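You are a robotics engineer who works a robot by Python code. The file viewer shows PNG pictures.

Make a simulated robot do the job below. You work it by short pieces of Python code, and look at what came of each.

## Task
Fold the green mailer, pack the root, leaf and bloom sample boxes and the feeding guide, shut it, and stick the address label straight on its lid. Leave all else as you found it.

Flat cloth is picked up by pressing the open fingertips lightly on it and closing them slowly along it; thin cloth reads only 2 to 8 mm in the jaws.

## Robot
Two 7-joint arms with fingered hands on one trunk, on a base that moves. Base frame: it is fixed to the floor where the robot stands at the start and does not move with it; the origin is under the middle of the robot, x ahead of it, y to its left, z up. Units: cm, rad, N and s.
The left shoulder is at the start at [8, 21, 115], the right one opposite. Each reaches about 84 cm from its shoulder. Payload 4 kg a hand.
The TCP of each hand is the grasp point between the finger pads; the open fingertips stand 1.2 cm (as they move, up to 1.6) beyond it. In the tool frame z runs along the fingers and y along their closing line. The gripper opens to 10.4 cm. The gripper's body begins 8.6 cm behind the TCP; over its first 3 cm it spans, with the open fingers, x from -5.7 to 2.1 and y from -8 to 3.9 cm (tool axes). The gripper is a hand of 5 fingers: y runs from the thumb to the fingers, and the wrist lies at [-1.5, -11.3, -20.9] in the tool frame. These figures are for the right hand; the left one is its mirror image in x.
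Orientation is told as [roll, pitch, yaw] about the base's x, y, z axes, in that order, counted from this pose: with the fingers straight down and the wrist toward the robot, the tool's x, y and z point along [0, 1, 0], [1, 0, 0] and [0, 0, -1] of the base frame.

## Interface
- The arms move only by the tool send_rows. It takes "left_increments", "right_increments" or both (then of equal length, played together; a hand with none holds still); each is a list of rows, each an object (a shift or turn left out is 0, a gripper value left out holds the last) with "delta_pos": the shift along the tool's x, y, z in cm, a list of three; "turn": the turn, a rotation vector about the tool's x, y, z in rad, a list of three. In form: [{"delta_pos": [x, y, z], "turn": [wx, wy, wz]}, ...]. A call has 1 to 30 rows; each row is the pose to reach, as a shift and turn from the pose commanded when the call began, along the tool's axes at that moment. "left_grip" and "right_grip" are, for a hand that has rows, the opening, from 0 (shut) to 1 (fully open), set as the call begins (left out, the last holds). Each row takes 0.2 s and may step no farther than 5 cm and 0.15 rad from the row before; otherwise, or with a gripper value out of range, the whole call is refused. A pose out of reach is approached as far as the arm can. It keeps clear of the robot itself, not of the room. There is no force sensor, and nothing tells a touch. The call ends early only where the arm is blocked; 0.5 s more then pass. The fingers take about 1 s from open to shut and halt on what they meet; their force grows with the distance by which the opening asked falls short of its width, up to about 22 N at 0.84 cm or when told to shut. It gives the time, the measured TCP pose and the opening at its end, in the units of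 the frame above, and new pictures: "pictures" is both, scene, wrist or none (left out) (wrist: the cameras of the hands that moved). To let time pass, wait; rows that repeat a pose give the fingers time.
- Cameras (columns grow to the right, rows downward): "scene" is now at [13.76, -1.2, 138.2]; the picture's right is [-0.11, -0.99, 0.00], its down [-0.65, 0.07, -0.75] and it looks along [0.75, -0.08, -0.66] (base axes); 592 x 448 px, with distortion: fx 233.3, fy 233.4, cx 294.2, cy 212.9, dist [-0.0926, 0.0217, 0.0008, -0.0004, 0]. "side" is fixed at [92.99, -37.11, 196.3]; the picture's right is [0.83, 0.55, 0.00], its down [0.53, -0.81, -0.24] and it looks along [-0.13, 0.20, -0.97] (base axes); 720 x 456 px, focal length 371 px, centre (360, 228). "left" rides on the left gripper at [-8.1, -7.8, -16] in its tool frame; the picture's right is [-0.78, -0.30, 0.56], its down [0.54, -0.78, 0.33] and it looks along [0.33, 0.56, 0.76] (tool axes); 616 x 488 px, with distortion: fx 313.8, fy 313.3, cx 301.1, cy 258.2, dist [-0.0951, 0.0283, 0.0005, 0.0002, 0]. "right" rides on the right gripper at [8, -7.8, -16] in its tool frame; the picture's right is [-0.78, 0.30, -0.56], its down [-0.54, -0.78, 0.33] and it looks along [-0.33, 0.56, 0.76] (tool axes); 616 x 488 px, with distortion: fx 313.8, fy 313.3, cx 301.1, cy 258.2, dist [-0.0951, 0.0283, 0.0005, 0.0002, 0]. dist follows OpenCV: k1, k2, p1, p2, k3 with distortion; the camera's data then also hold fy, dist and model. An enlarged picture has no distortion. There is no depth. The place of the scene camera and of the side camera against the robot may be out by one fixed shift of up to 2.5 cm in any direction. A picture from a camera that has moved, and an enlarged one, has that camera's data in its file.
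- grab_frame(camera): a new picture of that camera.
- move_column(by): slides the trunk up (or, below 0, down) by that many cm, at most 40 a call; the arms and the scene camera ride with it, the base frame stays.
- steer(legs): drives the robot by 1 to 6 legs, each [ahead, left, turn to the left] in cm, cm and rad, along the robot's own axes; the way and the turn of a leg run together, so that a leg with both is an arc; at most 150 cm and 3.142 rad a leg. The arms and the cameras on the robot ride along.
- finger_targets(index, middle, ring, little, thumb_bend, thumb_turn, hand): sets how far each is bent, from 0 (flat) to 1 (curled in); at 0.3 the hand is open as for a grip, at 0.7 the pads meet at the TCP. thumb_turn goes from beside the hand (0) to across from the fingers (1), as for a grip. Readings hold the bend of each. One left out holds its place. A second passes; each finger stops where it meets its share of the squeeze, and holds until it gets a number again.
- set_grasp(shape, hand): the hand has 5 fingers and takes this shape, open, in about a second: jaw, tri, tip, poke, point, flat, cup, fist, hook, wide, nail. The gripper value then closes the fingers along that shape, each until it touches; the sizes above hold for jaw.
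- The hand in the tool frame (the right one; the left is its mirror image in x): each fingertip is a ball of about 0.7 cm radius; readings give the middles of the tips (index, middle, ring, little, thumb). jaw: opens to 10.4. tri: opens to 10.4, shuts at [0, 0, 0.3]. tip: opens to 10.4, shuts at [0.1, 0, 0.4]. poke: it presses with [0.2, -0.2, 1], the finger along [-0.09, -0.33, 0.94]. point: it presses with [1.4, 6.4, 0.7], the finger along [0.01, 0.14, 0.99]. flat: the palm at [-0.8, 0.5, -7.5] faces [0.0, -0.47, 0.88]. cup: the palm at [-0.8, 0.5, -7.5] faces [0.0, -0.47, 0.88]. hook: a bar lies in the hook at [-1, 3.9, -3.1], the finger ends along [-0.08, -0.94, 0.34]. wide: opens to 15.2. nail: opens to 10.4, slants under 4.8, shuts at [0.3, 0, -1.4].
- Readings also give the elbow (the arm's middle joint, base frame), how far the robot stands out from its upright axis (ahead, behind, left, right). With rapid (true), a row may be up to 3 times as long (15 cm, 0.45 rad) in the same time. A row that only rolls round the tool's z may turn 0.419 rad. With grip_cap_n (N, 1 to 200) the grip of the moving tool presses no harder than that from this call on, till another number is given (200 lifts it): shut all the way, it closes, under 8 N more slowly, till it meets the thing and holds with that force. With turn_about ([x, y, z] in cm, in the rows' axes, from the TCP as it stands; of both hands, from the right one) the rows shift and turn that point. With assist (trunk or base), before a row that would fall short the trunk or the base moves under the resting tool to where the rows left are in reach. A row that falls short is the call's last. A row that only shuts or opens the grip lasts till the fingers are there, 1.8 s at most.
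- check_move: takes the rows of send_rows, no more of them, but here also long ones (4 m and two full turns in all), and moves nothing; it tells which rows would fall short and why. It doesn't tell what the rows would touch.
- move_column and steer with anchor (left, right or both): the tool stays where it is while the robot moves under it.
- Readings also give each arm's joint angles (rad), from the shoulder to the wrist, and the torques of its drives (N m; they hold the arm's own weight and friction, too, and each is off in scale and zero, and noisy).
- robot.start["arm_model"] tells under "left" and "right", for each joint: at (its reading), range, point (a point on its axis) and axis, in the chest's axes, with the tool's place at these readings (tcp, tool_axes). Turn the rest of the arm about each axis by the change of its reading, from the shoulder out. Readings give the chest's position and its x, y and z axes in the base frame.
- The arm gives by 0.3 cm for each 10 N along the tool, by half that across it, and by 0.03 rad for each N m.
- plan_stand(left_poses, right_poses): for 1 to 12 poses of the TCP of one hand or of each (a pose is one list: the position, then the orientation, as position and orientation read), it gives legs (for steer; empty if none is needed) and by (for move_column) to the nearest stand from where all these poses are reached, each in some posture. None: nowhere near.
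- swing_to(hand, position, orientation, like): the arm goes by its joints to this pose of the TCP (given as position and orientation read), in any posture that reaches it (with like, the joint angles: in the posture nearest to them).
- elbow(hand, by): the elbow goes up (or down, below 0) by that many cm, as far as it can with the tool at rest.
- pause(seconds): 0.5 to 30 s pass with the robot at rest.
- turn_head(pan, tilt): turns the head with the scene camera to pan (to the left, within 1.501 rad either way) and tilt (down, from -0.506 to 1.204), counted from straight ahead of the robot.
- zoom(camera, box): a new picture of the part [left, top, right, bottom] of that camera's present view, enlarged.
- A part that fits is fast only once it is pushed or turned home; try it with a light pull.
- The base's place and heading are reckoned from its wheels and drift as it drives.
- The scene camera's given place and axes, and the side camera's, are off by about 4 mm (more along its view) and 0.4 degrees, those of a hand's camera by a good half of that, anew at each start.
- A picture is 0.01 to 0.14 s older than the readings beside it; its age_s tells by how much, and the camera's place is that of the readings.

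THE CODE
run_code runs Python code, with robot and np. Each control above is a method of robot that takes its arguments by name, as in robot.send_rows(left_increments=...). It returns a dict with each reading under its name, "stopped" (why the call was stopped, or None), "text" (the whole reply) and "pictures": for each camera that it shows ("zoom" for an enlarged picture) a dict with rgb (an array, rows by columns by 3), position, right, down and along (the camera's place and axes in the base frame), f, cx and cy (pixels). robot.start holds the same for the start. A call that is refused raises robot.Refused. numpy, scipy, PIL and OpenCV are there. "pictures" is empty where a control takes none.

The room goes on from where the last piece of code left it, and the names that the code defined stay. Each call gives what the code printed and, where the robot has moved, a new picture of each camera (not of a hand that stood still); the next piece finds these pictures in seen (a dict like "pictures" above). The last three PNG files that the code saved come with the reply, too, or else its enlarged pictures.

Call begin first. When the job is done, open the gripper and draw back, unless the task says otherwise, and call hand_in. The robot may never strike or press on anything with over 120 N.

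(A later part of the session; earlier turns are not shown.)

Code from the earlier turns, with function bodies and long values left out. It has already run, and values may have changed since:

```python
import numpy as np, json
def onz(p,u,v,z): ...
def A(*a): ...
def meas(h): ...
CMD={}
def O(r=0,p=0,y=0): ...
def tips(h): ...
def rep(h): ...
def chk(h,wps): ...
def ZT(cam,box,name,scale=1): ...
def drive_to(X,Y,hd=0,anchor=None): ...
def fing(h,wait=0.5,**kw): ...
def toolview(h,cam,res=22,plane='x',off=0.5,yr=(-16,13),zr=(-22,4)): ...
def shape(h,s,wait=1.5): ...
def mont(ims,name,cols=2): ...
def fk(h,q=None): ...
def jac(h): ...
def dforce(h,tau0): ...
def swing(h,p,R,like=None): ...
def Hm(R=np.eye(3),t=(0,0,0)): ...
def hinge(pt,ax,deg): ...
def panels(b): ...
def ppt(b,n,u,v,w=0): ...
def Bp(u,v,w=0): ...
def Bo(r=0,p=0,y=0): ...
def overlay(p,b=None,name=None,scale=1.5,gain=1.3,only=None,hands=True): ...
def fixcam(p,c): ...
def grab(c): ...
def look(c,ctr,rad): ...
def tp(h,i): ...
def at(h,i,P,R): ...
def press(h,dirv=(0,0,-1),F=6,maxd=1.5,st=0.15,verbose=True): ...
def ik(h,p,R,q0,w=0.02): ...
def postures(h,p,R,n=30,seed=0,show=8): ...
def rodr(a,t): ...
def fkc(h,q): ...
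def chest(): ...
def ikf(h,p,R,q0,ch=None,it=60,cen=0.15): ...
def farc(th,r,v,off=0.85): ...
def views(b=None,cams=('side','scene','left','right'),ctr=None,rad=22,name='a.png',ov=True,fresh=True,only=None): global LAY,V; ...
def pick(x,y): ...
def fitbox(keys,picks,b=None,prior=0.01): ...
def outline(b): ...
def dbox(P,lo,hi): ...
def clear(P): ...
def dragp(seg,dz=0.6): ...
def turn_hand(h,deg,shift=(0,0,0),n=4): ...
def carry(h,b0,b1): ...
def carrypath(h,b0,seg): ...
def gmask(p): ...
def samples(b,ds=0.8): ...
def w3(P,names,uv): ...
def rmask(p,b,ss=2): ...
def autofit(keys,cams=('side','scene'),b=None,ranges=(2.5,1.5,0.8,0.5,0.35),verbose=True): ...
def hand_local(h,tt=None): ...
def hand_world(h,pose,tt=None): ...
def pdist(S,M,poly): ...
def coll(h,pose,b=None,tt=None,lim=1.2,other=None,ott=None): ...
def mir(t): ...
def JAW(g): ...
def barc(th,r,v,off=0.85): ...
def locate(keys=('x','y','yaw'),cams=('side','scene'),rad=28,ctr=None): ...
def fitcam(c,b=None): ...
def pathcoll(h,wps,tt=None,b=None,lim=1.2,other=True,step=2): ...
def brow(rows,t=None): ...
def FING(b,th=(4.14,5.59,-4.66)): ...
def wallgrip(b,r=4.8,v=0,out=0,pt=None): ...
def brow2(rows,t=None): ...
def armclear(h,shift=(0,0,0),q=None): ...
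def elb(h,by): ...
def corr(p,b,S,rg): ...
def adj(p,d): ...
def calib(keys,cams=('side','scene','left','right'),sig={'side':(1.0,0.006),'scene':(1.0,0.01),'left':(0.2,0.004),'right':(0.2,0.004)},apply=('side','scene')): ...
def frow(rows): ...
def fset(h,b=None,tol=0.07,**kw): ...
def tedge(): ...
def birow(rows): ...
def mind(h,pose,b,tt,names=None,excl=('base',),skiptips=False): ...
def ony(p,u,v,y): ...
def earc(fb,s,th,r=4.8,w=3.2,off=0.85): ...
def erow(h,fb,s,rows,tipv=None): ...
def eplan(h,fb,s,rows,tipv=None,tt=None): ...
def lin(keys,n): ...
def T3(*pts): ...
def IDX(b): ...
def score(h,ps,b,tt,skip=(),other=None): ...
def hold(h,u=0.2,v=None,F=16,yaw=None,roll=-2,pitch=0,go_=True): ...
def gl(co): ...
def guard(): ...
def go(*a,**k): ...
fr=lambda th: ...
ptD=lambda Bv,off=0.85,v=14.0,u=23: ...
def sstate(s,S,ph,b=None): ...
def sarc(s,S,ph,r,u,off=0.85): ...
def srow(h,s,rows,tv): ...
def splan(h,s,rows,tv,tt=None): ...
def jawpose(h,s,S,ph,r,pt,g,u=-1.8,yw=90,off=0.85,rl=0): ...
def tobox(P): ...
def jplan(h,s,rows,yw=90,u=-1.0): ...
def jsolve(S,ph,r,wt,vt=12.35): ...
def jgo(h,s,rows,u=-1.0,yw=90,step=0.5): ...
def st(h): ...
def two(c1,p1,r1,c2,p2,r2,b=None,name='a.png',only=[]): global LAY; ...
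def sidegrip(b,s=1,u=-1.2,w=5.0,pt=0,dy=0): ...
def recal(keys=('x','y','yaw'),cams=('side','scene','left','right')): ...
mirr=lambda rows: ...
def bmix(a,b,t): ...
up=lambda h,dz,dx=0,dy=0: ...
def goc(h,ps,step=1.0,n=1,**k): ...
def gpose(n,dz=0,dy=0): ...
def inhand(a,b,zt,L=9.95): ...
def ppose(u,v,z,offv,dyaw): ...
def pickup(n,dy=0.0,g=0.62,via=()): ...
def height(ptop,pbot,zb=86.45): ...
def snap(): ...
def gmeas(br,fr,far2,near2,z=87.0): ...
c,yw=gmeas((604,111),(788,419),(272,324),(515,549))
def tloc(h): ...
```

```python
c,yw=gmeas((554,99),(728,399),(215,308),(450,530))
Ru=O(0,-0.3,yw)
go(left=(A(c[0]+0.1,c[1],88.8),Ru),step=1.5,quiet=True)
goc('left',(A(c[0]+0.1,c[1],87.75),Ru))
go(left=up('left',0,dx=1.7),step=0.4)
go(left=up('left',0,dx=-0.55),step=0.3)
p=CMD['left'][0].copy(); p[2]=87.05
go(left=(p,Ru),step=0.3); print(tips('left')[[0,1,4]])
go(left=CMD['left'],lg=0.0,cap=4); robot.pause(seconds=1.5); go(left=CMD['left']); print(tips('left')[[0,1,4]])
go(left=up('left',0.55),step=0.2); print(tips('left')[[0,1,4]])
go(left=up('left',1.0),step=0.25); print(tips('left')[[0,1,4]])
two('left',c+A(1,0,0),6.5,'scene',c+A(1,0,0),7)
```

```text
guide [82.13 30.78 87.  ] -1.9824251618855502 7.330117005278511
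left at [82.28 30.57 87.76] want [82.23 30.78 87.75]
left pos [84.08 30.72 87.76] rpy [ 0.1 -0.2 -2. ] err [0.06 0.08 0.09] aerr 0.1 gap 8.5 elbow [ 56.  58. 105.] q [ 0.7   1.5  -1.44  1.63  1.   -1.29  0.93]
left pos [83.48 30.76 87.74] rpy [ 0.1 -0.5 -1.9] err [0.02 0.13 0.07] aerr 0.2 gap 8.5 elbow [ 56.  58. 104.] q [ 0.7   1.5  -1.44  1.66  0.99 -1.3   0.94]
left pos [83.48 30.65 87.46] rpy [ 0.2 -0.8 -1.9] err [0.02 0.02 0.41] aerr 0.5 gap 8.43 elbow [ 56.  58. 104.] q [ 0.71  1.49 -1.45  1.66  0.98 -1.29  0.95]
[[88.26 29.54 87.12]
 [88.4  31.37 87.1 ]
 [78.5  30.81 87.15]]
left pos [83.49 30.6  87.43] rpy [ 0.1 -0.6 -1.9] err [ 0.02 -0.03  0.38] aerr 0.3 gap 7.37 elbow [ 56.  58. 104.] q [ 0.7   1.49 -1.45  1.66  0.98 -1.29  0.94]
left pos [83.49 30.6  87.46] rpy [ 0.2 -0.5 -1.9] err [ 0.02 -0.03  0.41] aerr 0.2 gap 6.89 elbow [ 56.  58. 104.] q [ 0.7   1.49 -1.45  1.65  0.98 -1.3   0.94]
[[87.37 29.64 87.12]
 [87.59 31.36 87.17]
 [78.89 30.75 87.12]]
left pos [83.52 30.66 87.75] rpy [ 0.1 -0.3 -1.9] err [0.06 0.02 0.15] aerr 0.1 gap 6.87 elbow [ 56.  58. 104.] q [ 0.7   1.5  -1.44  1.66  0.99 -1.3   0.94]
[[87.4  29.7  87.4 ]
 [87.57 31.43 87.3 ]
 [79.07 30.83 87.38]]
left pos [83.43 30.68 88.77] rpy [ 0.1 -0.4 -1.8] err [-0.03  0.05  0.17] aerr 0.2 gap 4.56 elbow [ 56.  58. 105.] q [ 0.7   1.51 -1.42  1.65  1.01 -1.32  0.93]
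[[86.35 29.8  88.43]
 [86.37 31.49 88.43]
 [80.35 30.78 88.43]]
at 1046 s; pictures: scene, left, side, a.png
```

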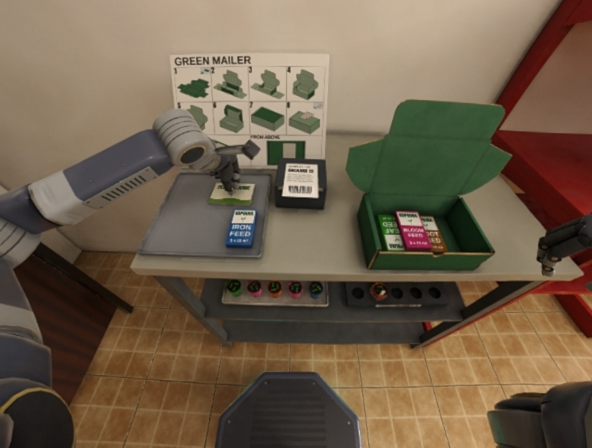

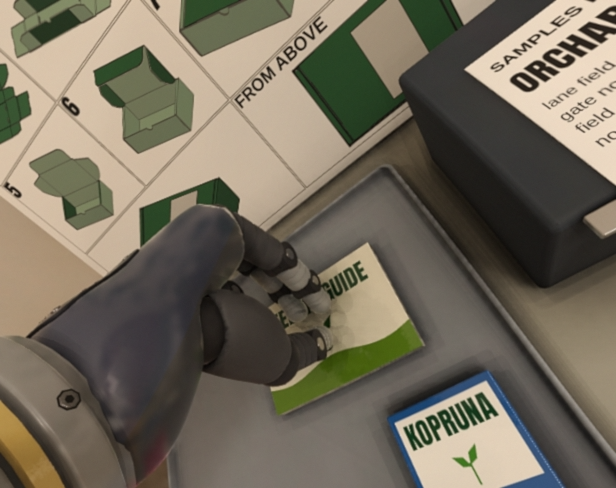

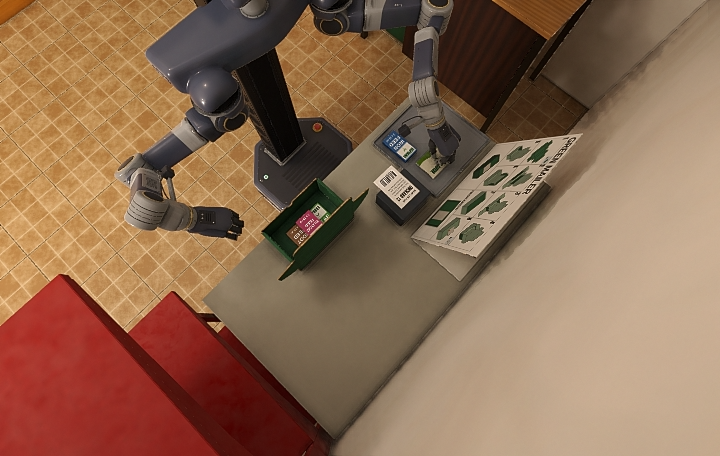

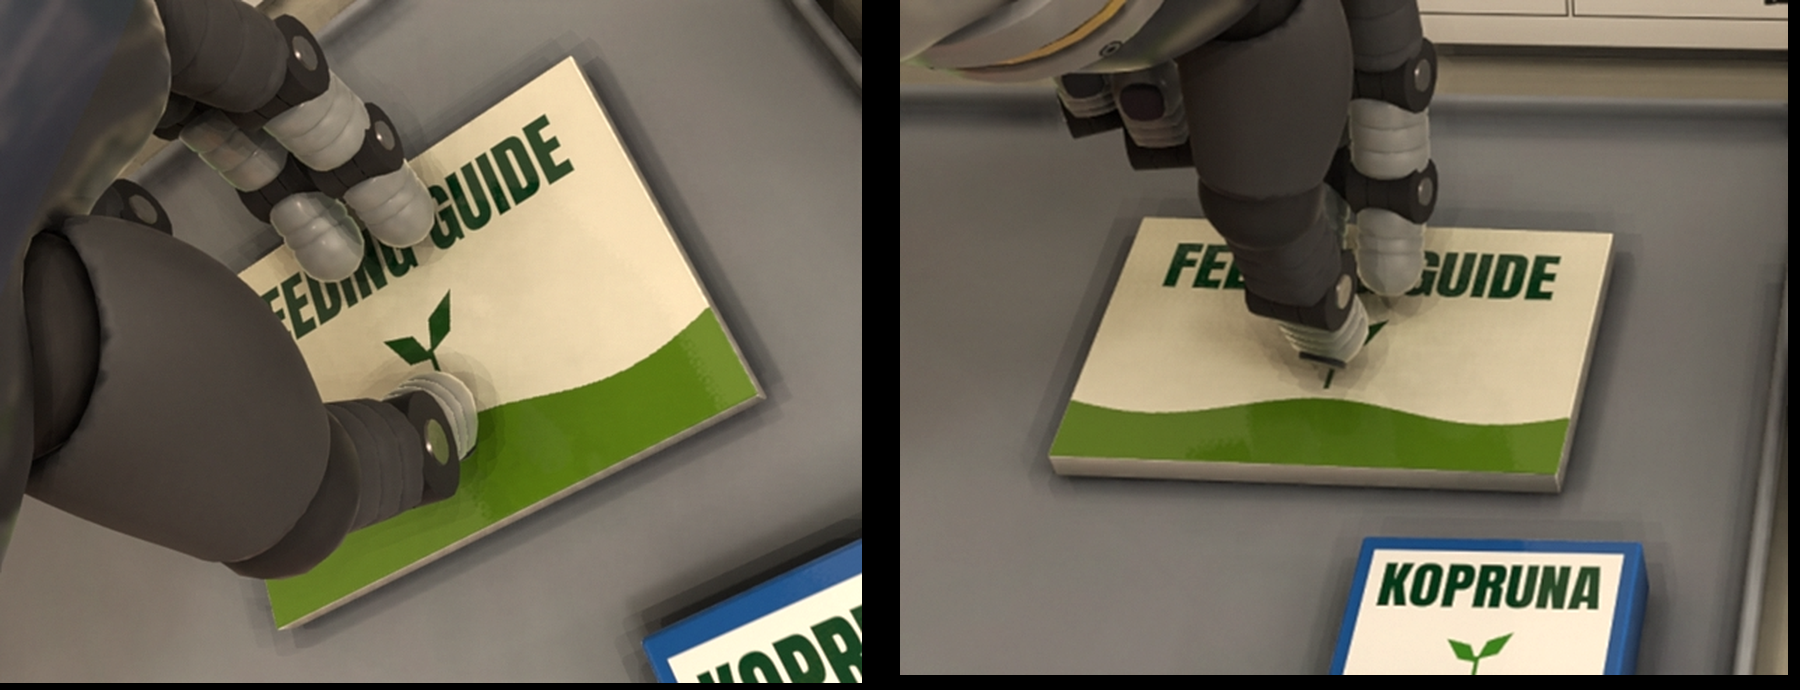

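```python
go(left=up('left',1.0),step=1.0,lg=0.8,cap=200); robot.pause(seconds=0.8)
c,yw=gmeas((572,57),(760,397),(240,273),(279,627))
Ru=O(0,-0.3,yw)
goc('left',(A(c[0]+0.05,c[1],88.4),Ru))
p=CMD['left'][0].copy(); p[2]=87.55
go(left=(p,Ru),step=0.3,quiet=True)
go(left=CMD['left'],lg=0.70); robot.pause(seconds=0.6); go(left=CMD['left']); print(tips('left')[[0,1,4]])
for z in (87.1,86.7,86.3):
    p[2]=z; go(left=(p.copy(),Ru),step=0.2); print(tips('left')[[0,1,4]].round(2).tolist())
two('left',c,6.5,'scene',c,7)
```

```text
left pos [83.51 30.61 89.59] rpy [ 0.1 -0.4 -1.9] err [ 0.04 -0.03 -0.01] aerr 0.1 gap 6.07 elbow [ 56.  58. 106.] q [ 0.7   1.56 -1.41  1.65  1.06 -1.33  0.93]
guide [83.02 30.92 87.  ] -2.083489293891711 7.343879884972971
left at [83.11 30.94 88.41] want [83.07 30.92 88.4 ]
left pos [83.2  30.94 87.57] rpy [ 0.1 -0.4 -1.9] err [0.13 0.02 0.02] aerr 0.2 gap 7.33 elbow [ 55.  58. 104.] q [ 0.72  1.51 -1.44  1.67  1.01 -1.3   0.94]
left pos [83.21 30.94 87.56] rpy [ 0.1 -0.4 -1.9] err [0.14 0.02 0.01] aerr 0.2 gap 7.39 elbow [ 55.  58. 104.] q [ 0.72  1.51 -1.44  1.67  1.01 -1.3   0.94]
[[87.47 29.97 87.21]
 [87.64 31.62 87.18]
 [78.75 31.05 87.26]]
left pos [83.09 30.94 87.49] rpy [ 0.1 -0.5 -1.9] err [0.02 0.02 0.39] aerr 0.2 gap 7.38 elbow [ 55.  58. 104.] q [ 0.72  1.51 -1.44  1.67  1.   -1.3   0.94]
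[[87.34, 29.96, 87.14], [87.52, 31.62, 87.12], [78.63, 31.05, 87.18]]
left pos [83.2  30.98 87.54] rpy [ 0.1 -0.7 -1.9] err [0.13 0.06 0.84] aerr 0.4 gap 7.23 elbow [ 55.  58. 104.] q [ 0.72  1.51 -1.44  1.67  1.   -1.3   0.94]
[[87.45, 30.01, 87.21], [87.54, 31.63, 87.2], [78.6, 31.14, 87.17]]
left pos [83.11 30.98 87.55] rpy [ 0.1 -0.7 -1.8] err [0.04 0.07 1.25] aerr 0.5 gap 7.19 elbow [ 56.  58. 104.] q [ 0.72  1.5  -1.44  1.67  1.   -1.3   0.94]
[[87.37, 30.02, 87.22], [87.55, 31.78, 87.21], [78.69, 31.09, 87.11]]
at 1054 s; pictures: scene, left, side, a.png
```

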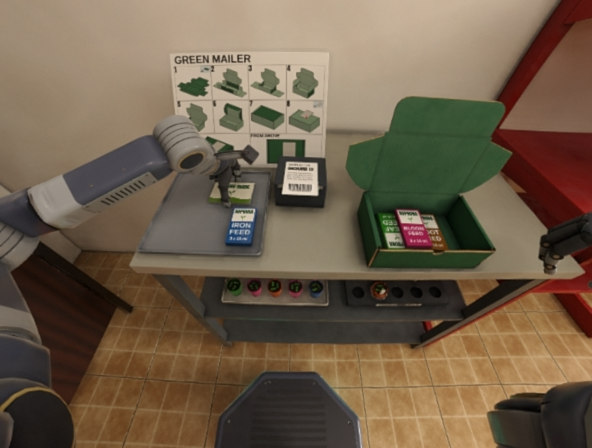

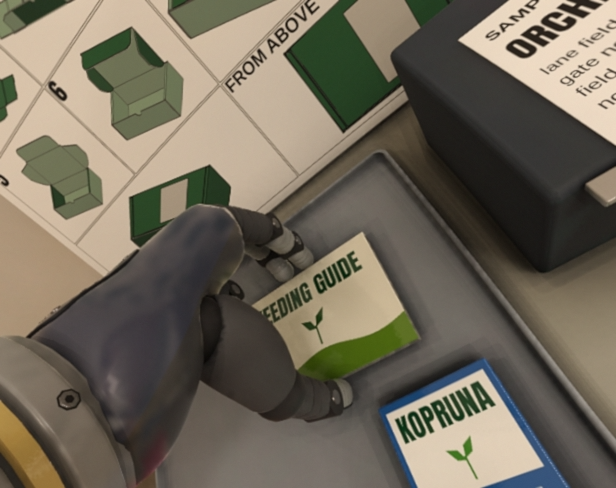

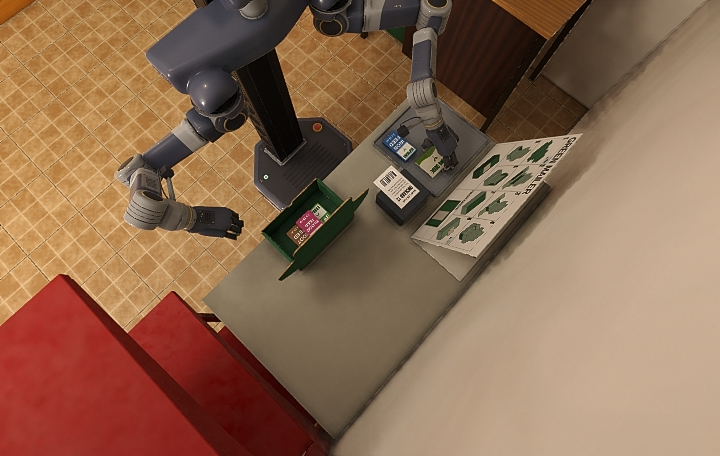

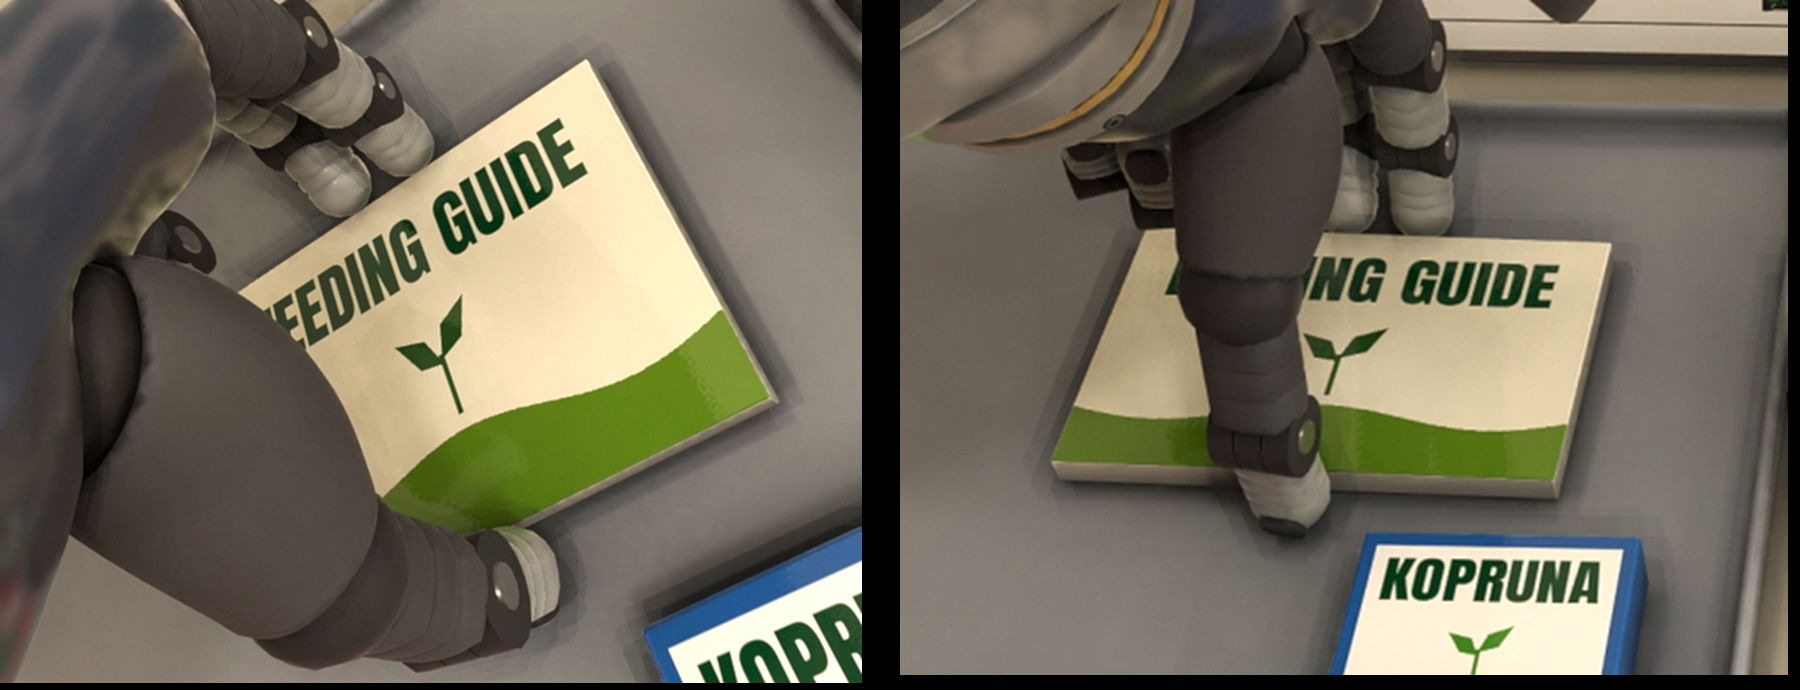

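```python
p[2]=87.35; go(left=(p.copy(),Ru),step=0.4,quiet=True)
r=go(left=CMD['left'],lg=0.0,cap=1.5)
r=robot.pause(seconds=1.0); print([k for k in r.keys()])
print(r['text'][:1500])
```

```text
left pos [83.   30.97 87.41] rpy [ 0.1 -0.6 -2. ] err [-0.07  0.06  0.06] aerr 0.3 gap 6.85 elbow [ 56.  58. 104.] q [ 0.72  1.51 -1.44  1.67  1.   -1.31  0.94]
['stopped', 'text', 'clock', 'left_position', 'left_orientation', 'left_finger_gap', 'left_shape', 'left_bend', 'left_fingertips', 'left_joint angles', 'left_joint torques', 'left_elbow', 'right_position', 'right_orientation', 'right_finger_gap', 'right_shape', 'right_bend', 'right_fingertips', 'right_joint angles', 'right_joint torques', 'right_elbow', 'trunk travel left (down, up)', 'robot x, y, heading', 'stands out', 'chest position', 'chest axes', 'head pan, tilt', 'pictures']
clock: 1056.7
left_position: [87.16, 16.05, 87.41]
left_orientation: [0.002, -0.01, -0.21]
left_finger_gap: 6.77
left_shape: tri
left_bend: [0.44, 0.43, 0.97, 0.98, 0.45, 0.99]
left_fingertips: [[-0.86, 4.18, 0.41], [0.76, 4.19, 0.27], [2.56, -0.57, -5.85], [3.6, -0.73, -6.39], [-0.01, -4.38, 0.2]]
left_joint angles: [0.721, 1.506, -1.436, 1.674, 0.997, -1.307, 0.939]
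left_joint torques: [-0.5, 14.64, 2.77, -0.08, -0.39, 0.0, 0.04]
left_elbow: [64.8, 47.59, 103.93]
right_position: [49.07, -37.29, 97.85]
right_orientation: [-0.003, 0.135, 0.691]
right_finger_gap: 3.71
right_shape: jaw
right_bend: [0.56, 0.56, 0.56, 0.56, 0.56, 1.0]
right_fingertips: [[0.58, 2.53, 0.38], [-1.08, 2.5, 0.27], [-2.71, 2.61, 0.1], [-4.2, 2.76, -1.22], [0.02, -2.65, 0.26]]
right_joint angles: [1.749, 1.401, -0.843, 1.696, 1.925, -1.977, -0.764]
right_joint torques: [1.24, 11.59, 3.54, -0.84, 0.56, 0.52, 0.11]
right_elbow: [21.67, -38.38, 100.14]
trunk travel left (down, up): [-43.8, 40.2]
robot x, y, heading: [28.76, 10.97, -0.172]
stands out: [63.8, 27.0, 49.1, 56.0]
chest position: [29.03, 10.65, 106.33]
chest axes: [[0.9855, -0.1699, -0.0017], [0.1699, 0.9855, 0.0008], [0.0015, -0.0011, 1.0]]
head pan, tilt: [0.002, 0.85]
at 1057 s; pictures: scene, left, side
```

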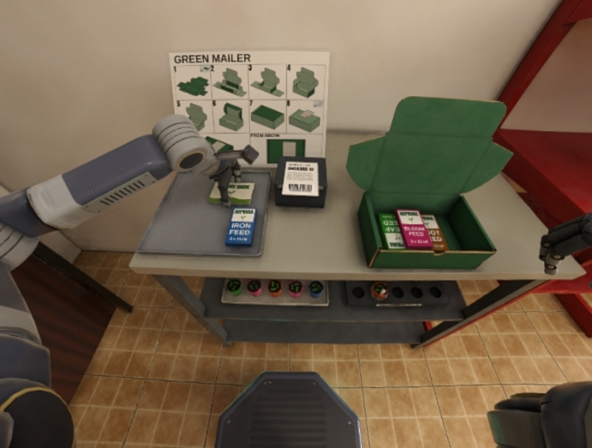

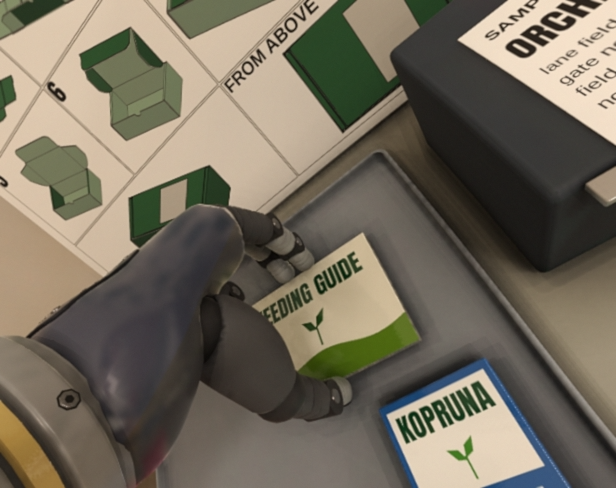

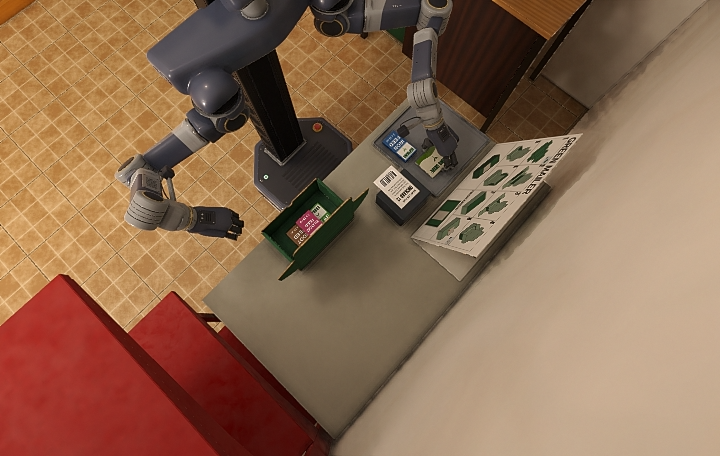

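```python
go(left=up('left',0.75),step=0.25)
for i in range(6):
    r=robot.pause(seconds=0.5); print(r['clock'],r['left_finger_gap'],r['left_position'][2],r['left_fingertips'][0],r['left_fingertips'][4])
two('left',c,6.5,'scene',c,7)
```

```text
left pos [83.06 31.01 88.22] rpy [ 0.1 -0.4 -1.9] err [-0.01  0.1   0.12] aerr 0.2 gap 5.84 elbow [ 56.  58. 105.] q [ 0.72  1.55 -1.43  1.67  1.04 -1.31  0.94]
1058.5 3.81 88.21 [-0.82, 2.29, 0.4] [-0.06, -2.67, 0.28]
1059.3 2.01 88.21 [-0.92, 1.5, 0.35] [-0.02, -2.09, 0.38]
1060.1 0.04 88.21 [-0.93, 0.37, 0.4] [-0.05, -1.05, 0.36]
1060.6 0.03 88.23 [-0.93, 0.37, 0.4] [0.03, -0.69, 0.34]
1061.1 0.03 88.2 [-0.83, 0.29, 0.41] [0.03, -0.69, 0.34]
1061.6 0.03 88.2 [-0.83, 0.29, 0.41] [0.03, -0.69, 0.34]
at 1062 s; pictures: scene, left, side, a.png
```

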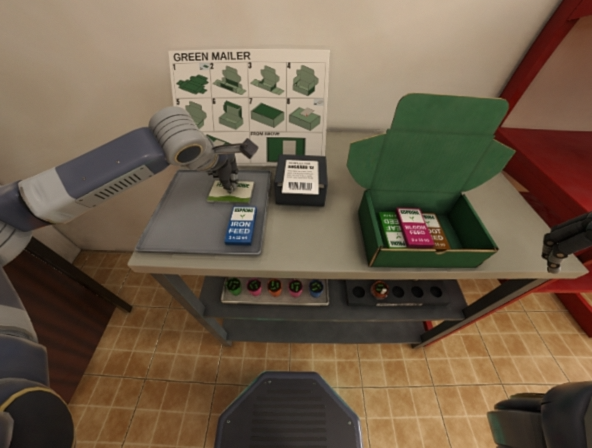

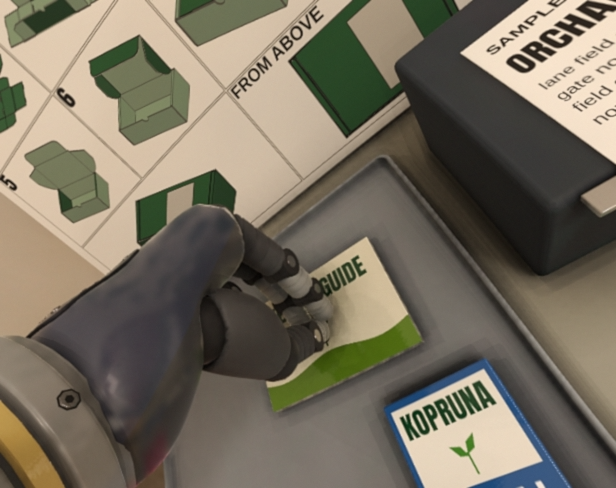

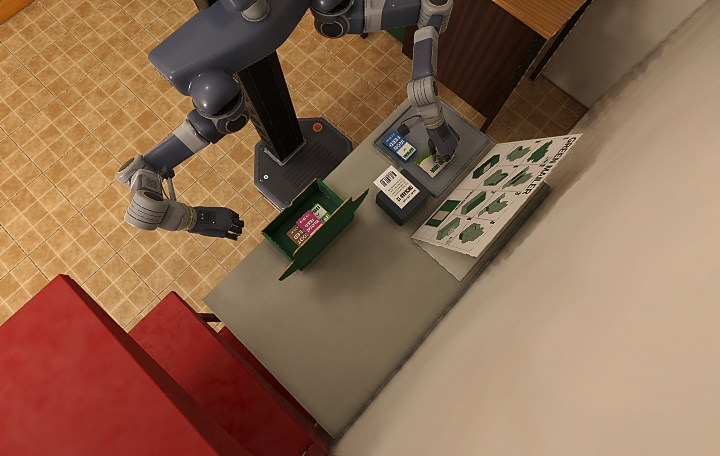

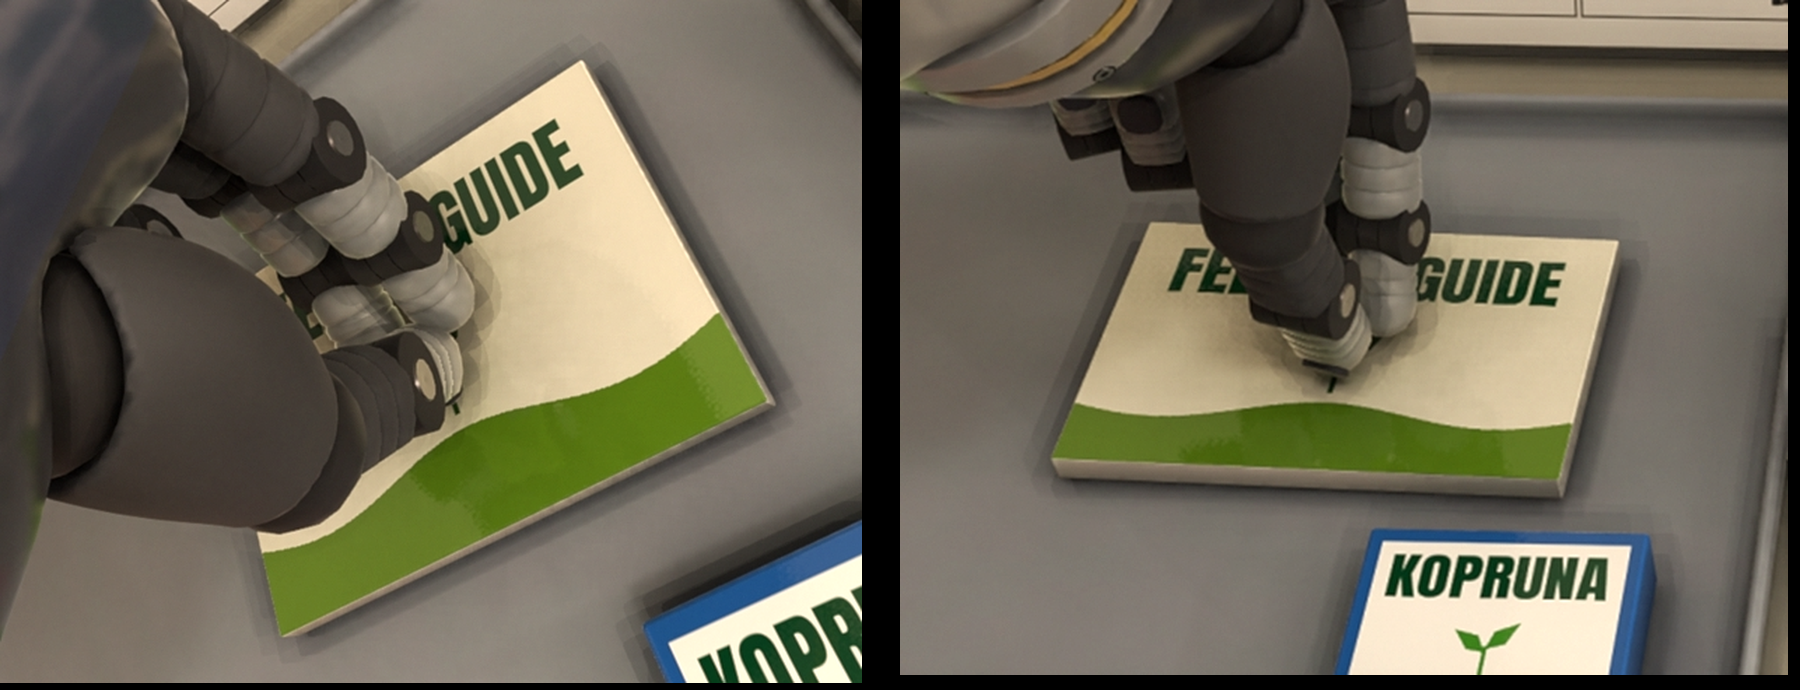

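```python
go(left=up('left',5),step=1.5,lg=0.5,cap=200)
c,yw=gmeas((583,60),(768,402),(262,270),(282,635))
Rl=O(0,0,-90+yw)
wps=[(A(82,32,95),O(0,0,-45)),(A(c[0],c[1],92),Rl)]
print(chk('left',wps))
go(left=wps,step=2,lg=1.0); robot.pause(seconds=0.6); go(left=CMD['left']); print(tloc('left').round(2).tolist())
r=robot.finger_targets(index=0.25,middle=0.25,thumb_bend=0.25,hand='left'); print(r['left_bend'],r['left_fingertips'],r['left_finger_gap'])
two('left',c,8,'scene',c,10)
```

```text
left pos [83.17 30.96 93.22] rpy [ 0.1 -0.4 -1.8] err [0.1  0.04 0.12] aerr 0.3 gap 5.11 elbow [ 56.  58. 108.] q [ 0.7   1.62 -1.33  1.64  1.13 -1.39  0.89]
guide [82.78 30.96 87.  ] -2.280994421749645 7.363039862384274
every row is in reach
left fingertips at the last pose, as now bent (base frame): [[85.4, 13.1, 91.7], [87.1, 12.7, 91.7], [89.4, 16.3, 97.6], [90.6, 16.1, 98.3], [87.7, 19.4, 91.8]]
left pos [82.8  30.85 91.97] rpy [  0.1  -0.2 -92.4] err [ 0.03 -0.12 -0.03] aerr 0.2 gap 9.58 elbow [ 59.  54. 103.] q [ 0.55  1.48 -1.11  0.99  1.84 -1.65 -1.13]
left pos [82.79 30.9  91.97] rpy [  0.1  -0.1 -92.3] err [ 0.01 -0.07 -0.03] aerr 0.2 gap 9.58 elbow [ 59.  54. 103.] q [ 0.55  1.48 -1.11  0.99  1.84 -1.65 -1.12]
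[[-0.92, 5.75, 0.35], [0.8, 5.94, 0.41], [2.38, -0.66, -5.49], [3.68, -0.73, -6.29], [-0.01, -6.0, 0.02]]
[0.25, 0.25, 0.95, 0.96, 0.28, 0.97] [[-0.67, 6.55, -0.02], [1.13, 6.81, 0.3], [2.38, -0.66, -5.49], [3.68, -0.73, -6.29], [0.02, -6.36, -0.03]] 11.44
at 1069 s; pictures: scene, left, side, a.png
```

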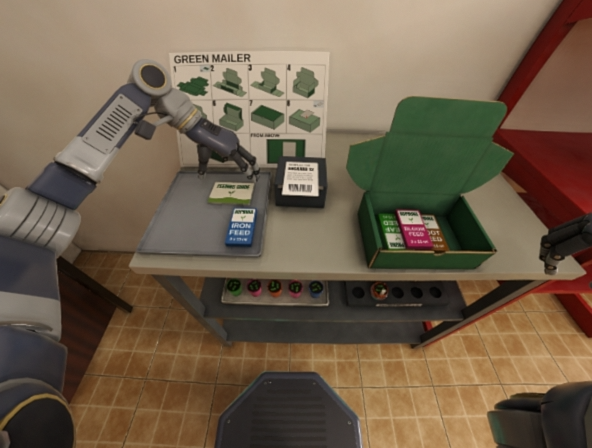

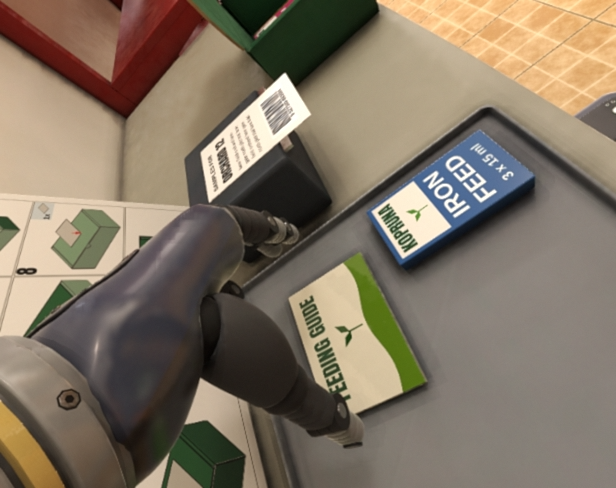

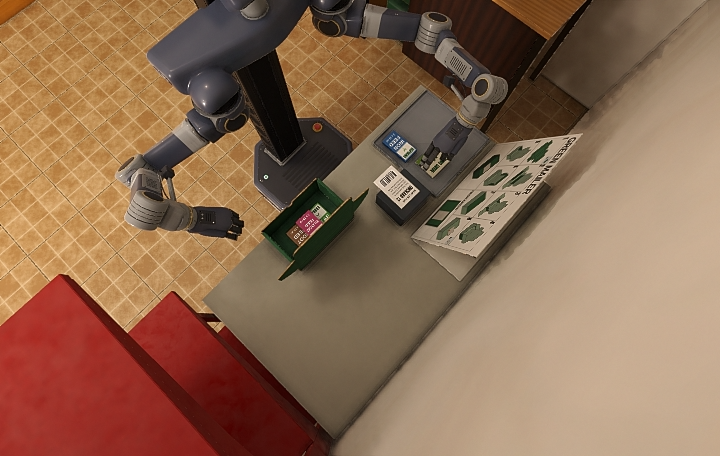

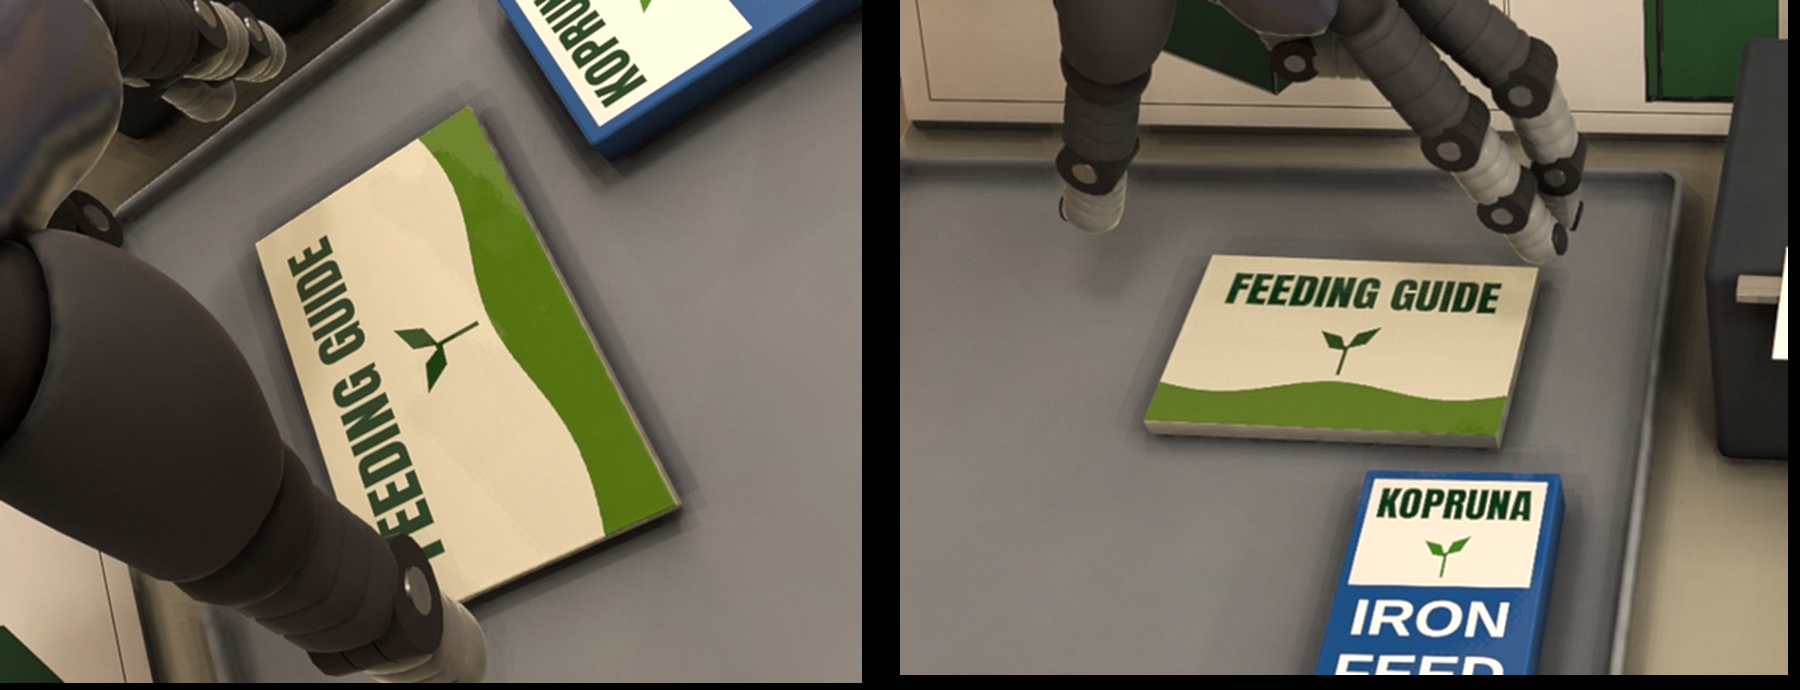

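```python
cs=[onz(*pick(*px),86.95) for px in [(255,244),(470,106),(676,505),(460,601)]]; print(cs)
L=np.linalg.norm(cs[2]-cs[1]); c=(cs[0]+cs[2])/2; e=(cs[2]-cs[1])/L; yw=-np.degrees(np.arctan2(e[0],e[1])); print(c,L,yw)
for pch in (-1.2,1.2):
    Rl=O(0,pch,-90+yw); print(pch,np.array([[-0.92,5.8,0.35],[0.8,5.9,0.41],[0,-6,0.12]])@Rl.T[:,2])
Rl=O(0,-1.2,-90+yw)
go(left=(A(c[0],c[1]+0.1,89.5),Rl),step=1.5,quiet=True)
goc('left',(A(c[0],c[1]+0.1,88.0),Rl))
print(tips('left')[[0,1,4]])
for i in range(6):
    go(left=up('left',-0.2),step=0.3,quiet=True); print(CMD['left'][0][2].round(2), meas('left')[0].round(2), tips('left')[[0,1,4],2])
    if meas('left')[0][2]-CMD['left'][0][2]>0.25: break
two('left',c,8,'scene',c,9)
```

```text
[array([86.37, 26.07, 86.95]), array([79.  , 26.38, 86.95]), array([79.45, 36.77, 86.95]), array([84.65, 36.6 , 86.95])]
[82.91 31.42 86.95] 10.40282819187774 -2.50887070708131
-1.2 [-0.23 -0.29 -0.25]
1.2 [-0.47 -0.53  0.01]
left at [83.04 31.48 87.96] want [82.91 31.52 88.  ]
[[82.07 24.97 88.11]
 [83.85 24.62 87.8 ]
 [83.35 37.83 87.86]]
87.77 [83.13 31.43 87.78] [87.93 87.62 87.68]
87.57 [83.11 31.3  87.7 ] [87.85 87.54 87.6 ]
87.37 [83.02 31.33 87.46] [87.61 87.3  87.36]
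87.17 [83.01 31.47 87.33] [87.48 87.17 87.23]
86.97 [82.98 31.39 87.24] [87.38 87.1  87.16]
at 1074 s; pictures: scene, left, side, a.png
```

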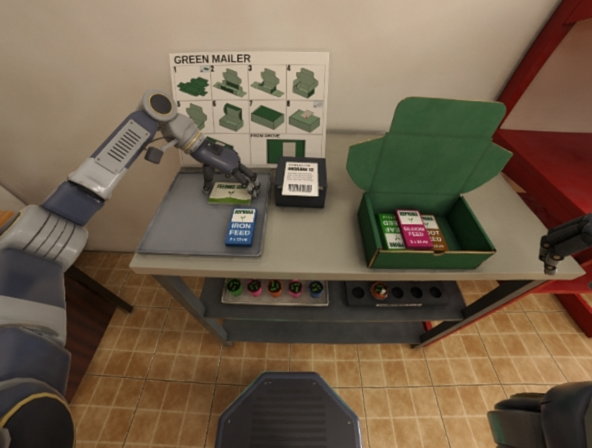

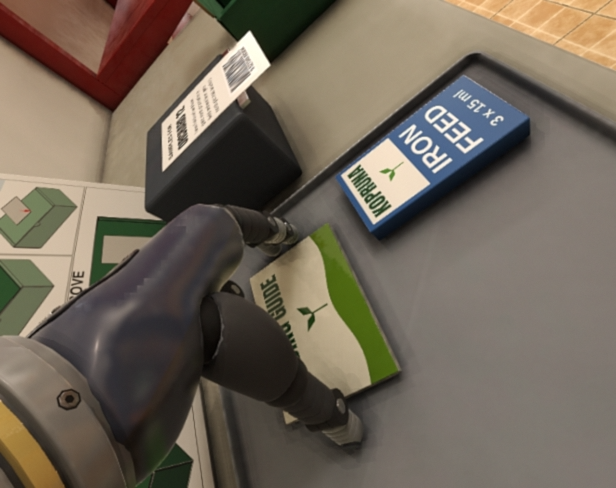

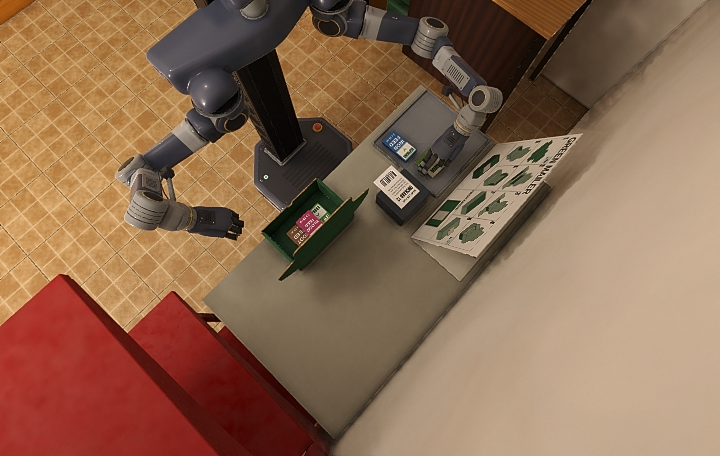

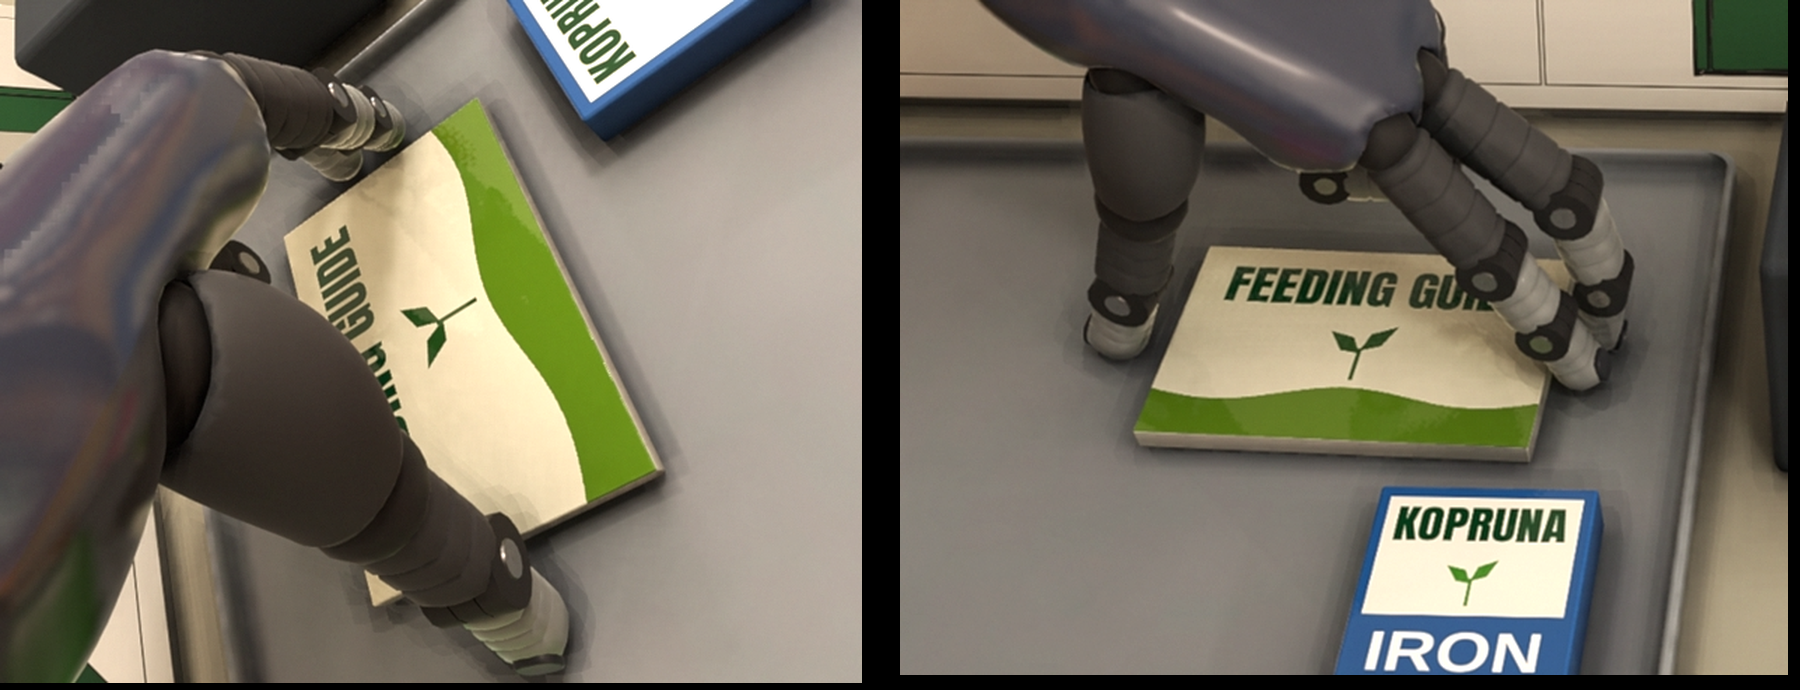

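```python
go(left=up('left',0.1),step=0.3,quiet=True)
go(left=CMD['left'],lg=0.0,cap=4); robot.pause(seconds=1.0); go(left=CMD['left']); print(tips('left')[[0,1,4]], tloc('left')[[0,1,4]])
go(left=up('left',1.1),step=0.25)
for i in range(3):
    r=robot.pause(seconds=0.5); print(r['clock'],r['left_finger_gap'],r['left_position'][2],r['left_fingertips'][0],r['left_fingertips'][4])
two('left',c,8,'scene',c,9)
```

```text
left pos [82.97 31.39 87.32] rpy [  0.1  -1.5 -92.7] err [0.03 0.   0.25] aerr 0.4 gap 9.7 elbow [ 58.  54. 100.] q [ 0.58  1.38 -1.14  1.    1.81 -1.59 -1.2 ]
left pos [82.97 31.42 87.33] rpy [ -0.1  -1.5 -92.7] err [0.03 0.03 0.26] aerr 0.4 gap 9.7 elbow [ 58.  54. 100.] q [ 0.58  1.38 -1.14  1.    1.81 -1.59 -1.2 ]
[[81.8  26.05 87.23]
 [83.67 25.72 87.19]
 [83.25 37.43 87.  ]] [[-0.91  5.41  0.25]
 [ 0.97  5.65  0.29]
 [-0.   -6.03  0.17]]
left pos [82.95 31.36 88.13] rpy [ -0.1  -1.3 -92.8] err [ 0.01 -0.02 -0.04] aerr 0.3 gap 9.46 elbow [ 58.  54. 100.] q [ 0.57  1.4  -1.13  0.99  1.81 -1.61 -1.19]
1078.2 9.46 88.14 [-0.89, 4.9, 0.54] [-0.01, -5.38, 0.3]
1078.7 9.46 88.14 [-0.89, 4.9, 0.54] [-0.01, -5.38, 0.3]
1079.2 9.46 88.13 [-0.89, 4.9, 0.54] [-0.01, -5.38, 0.3]
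at 1079 s; pictures: scene, left, side, a.png
```

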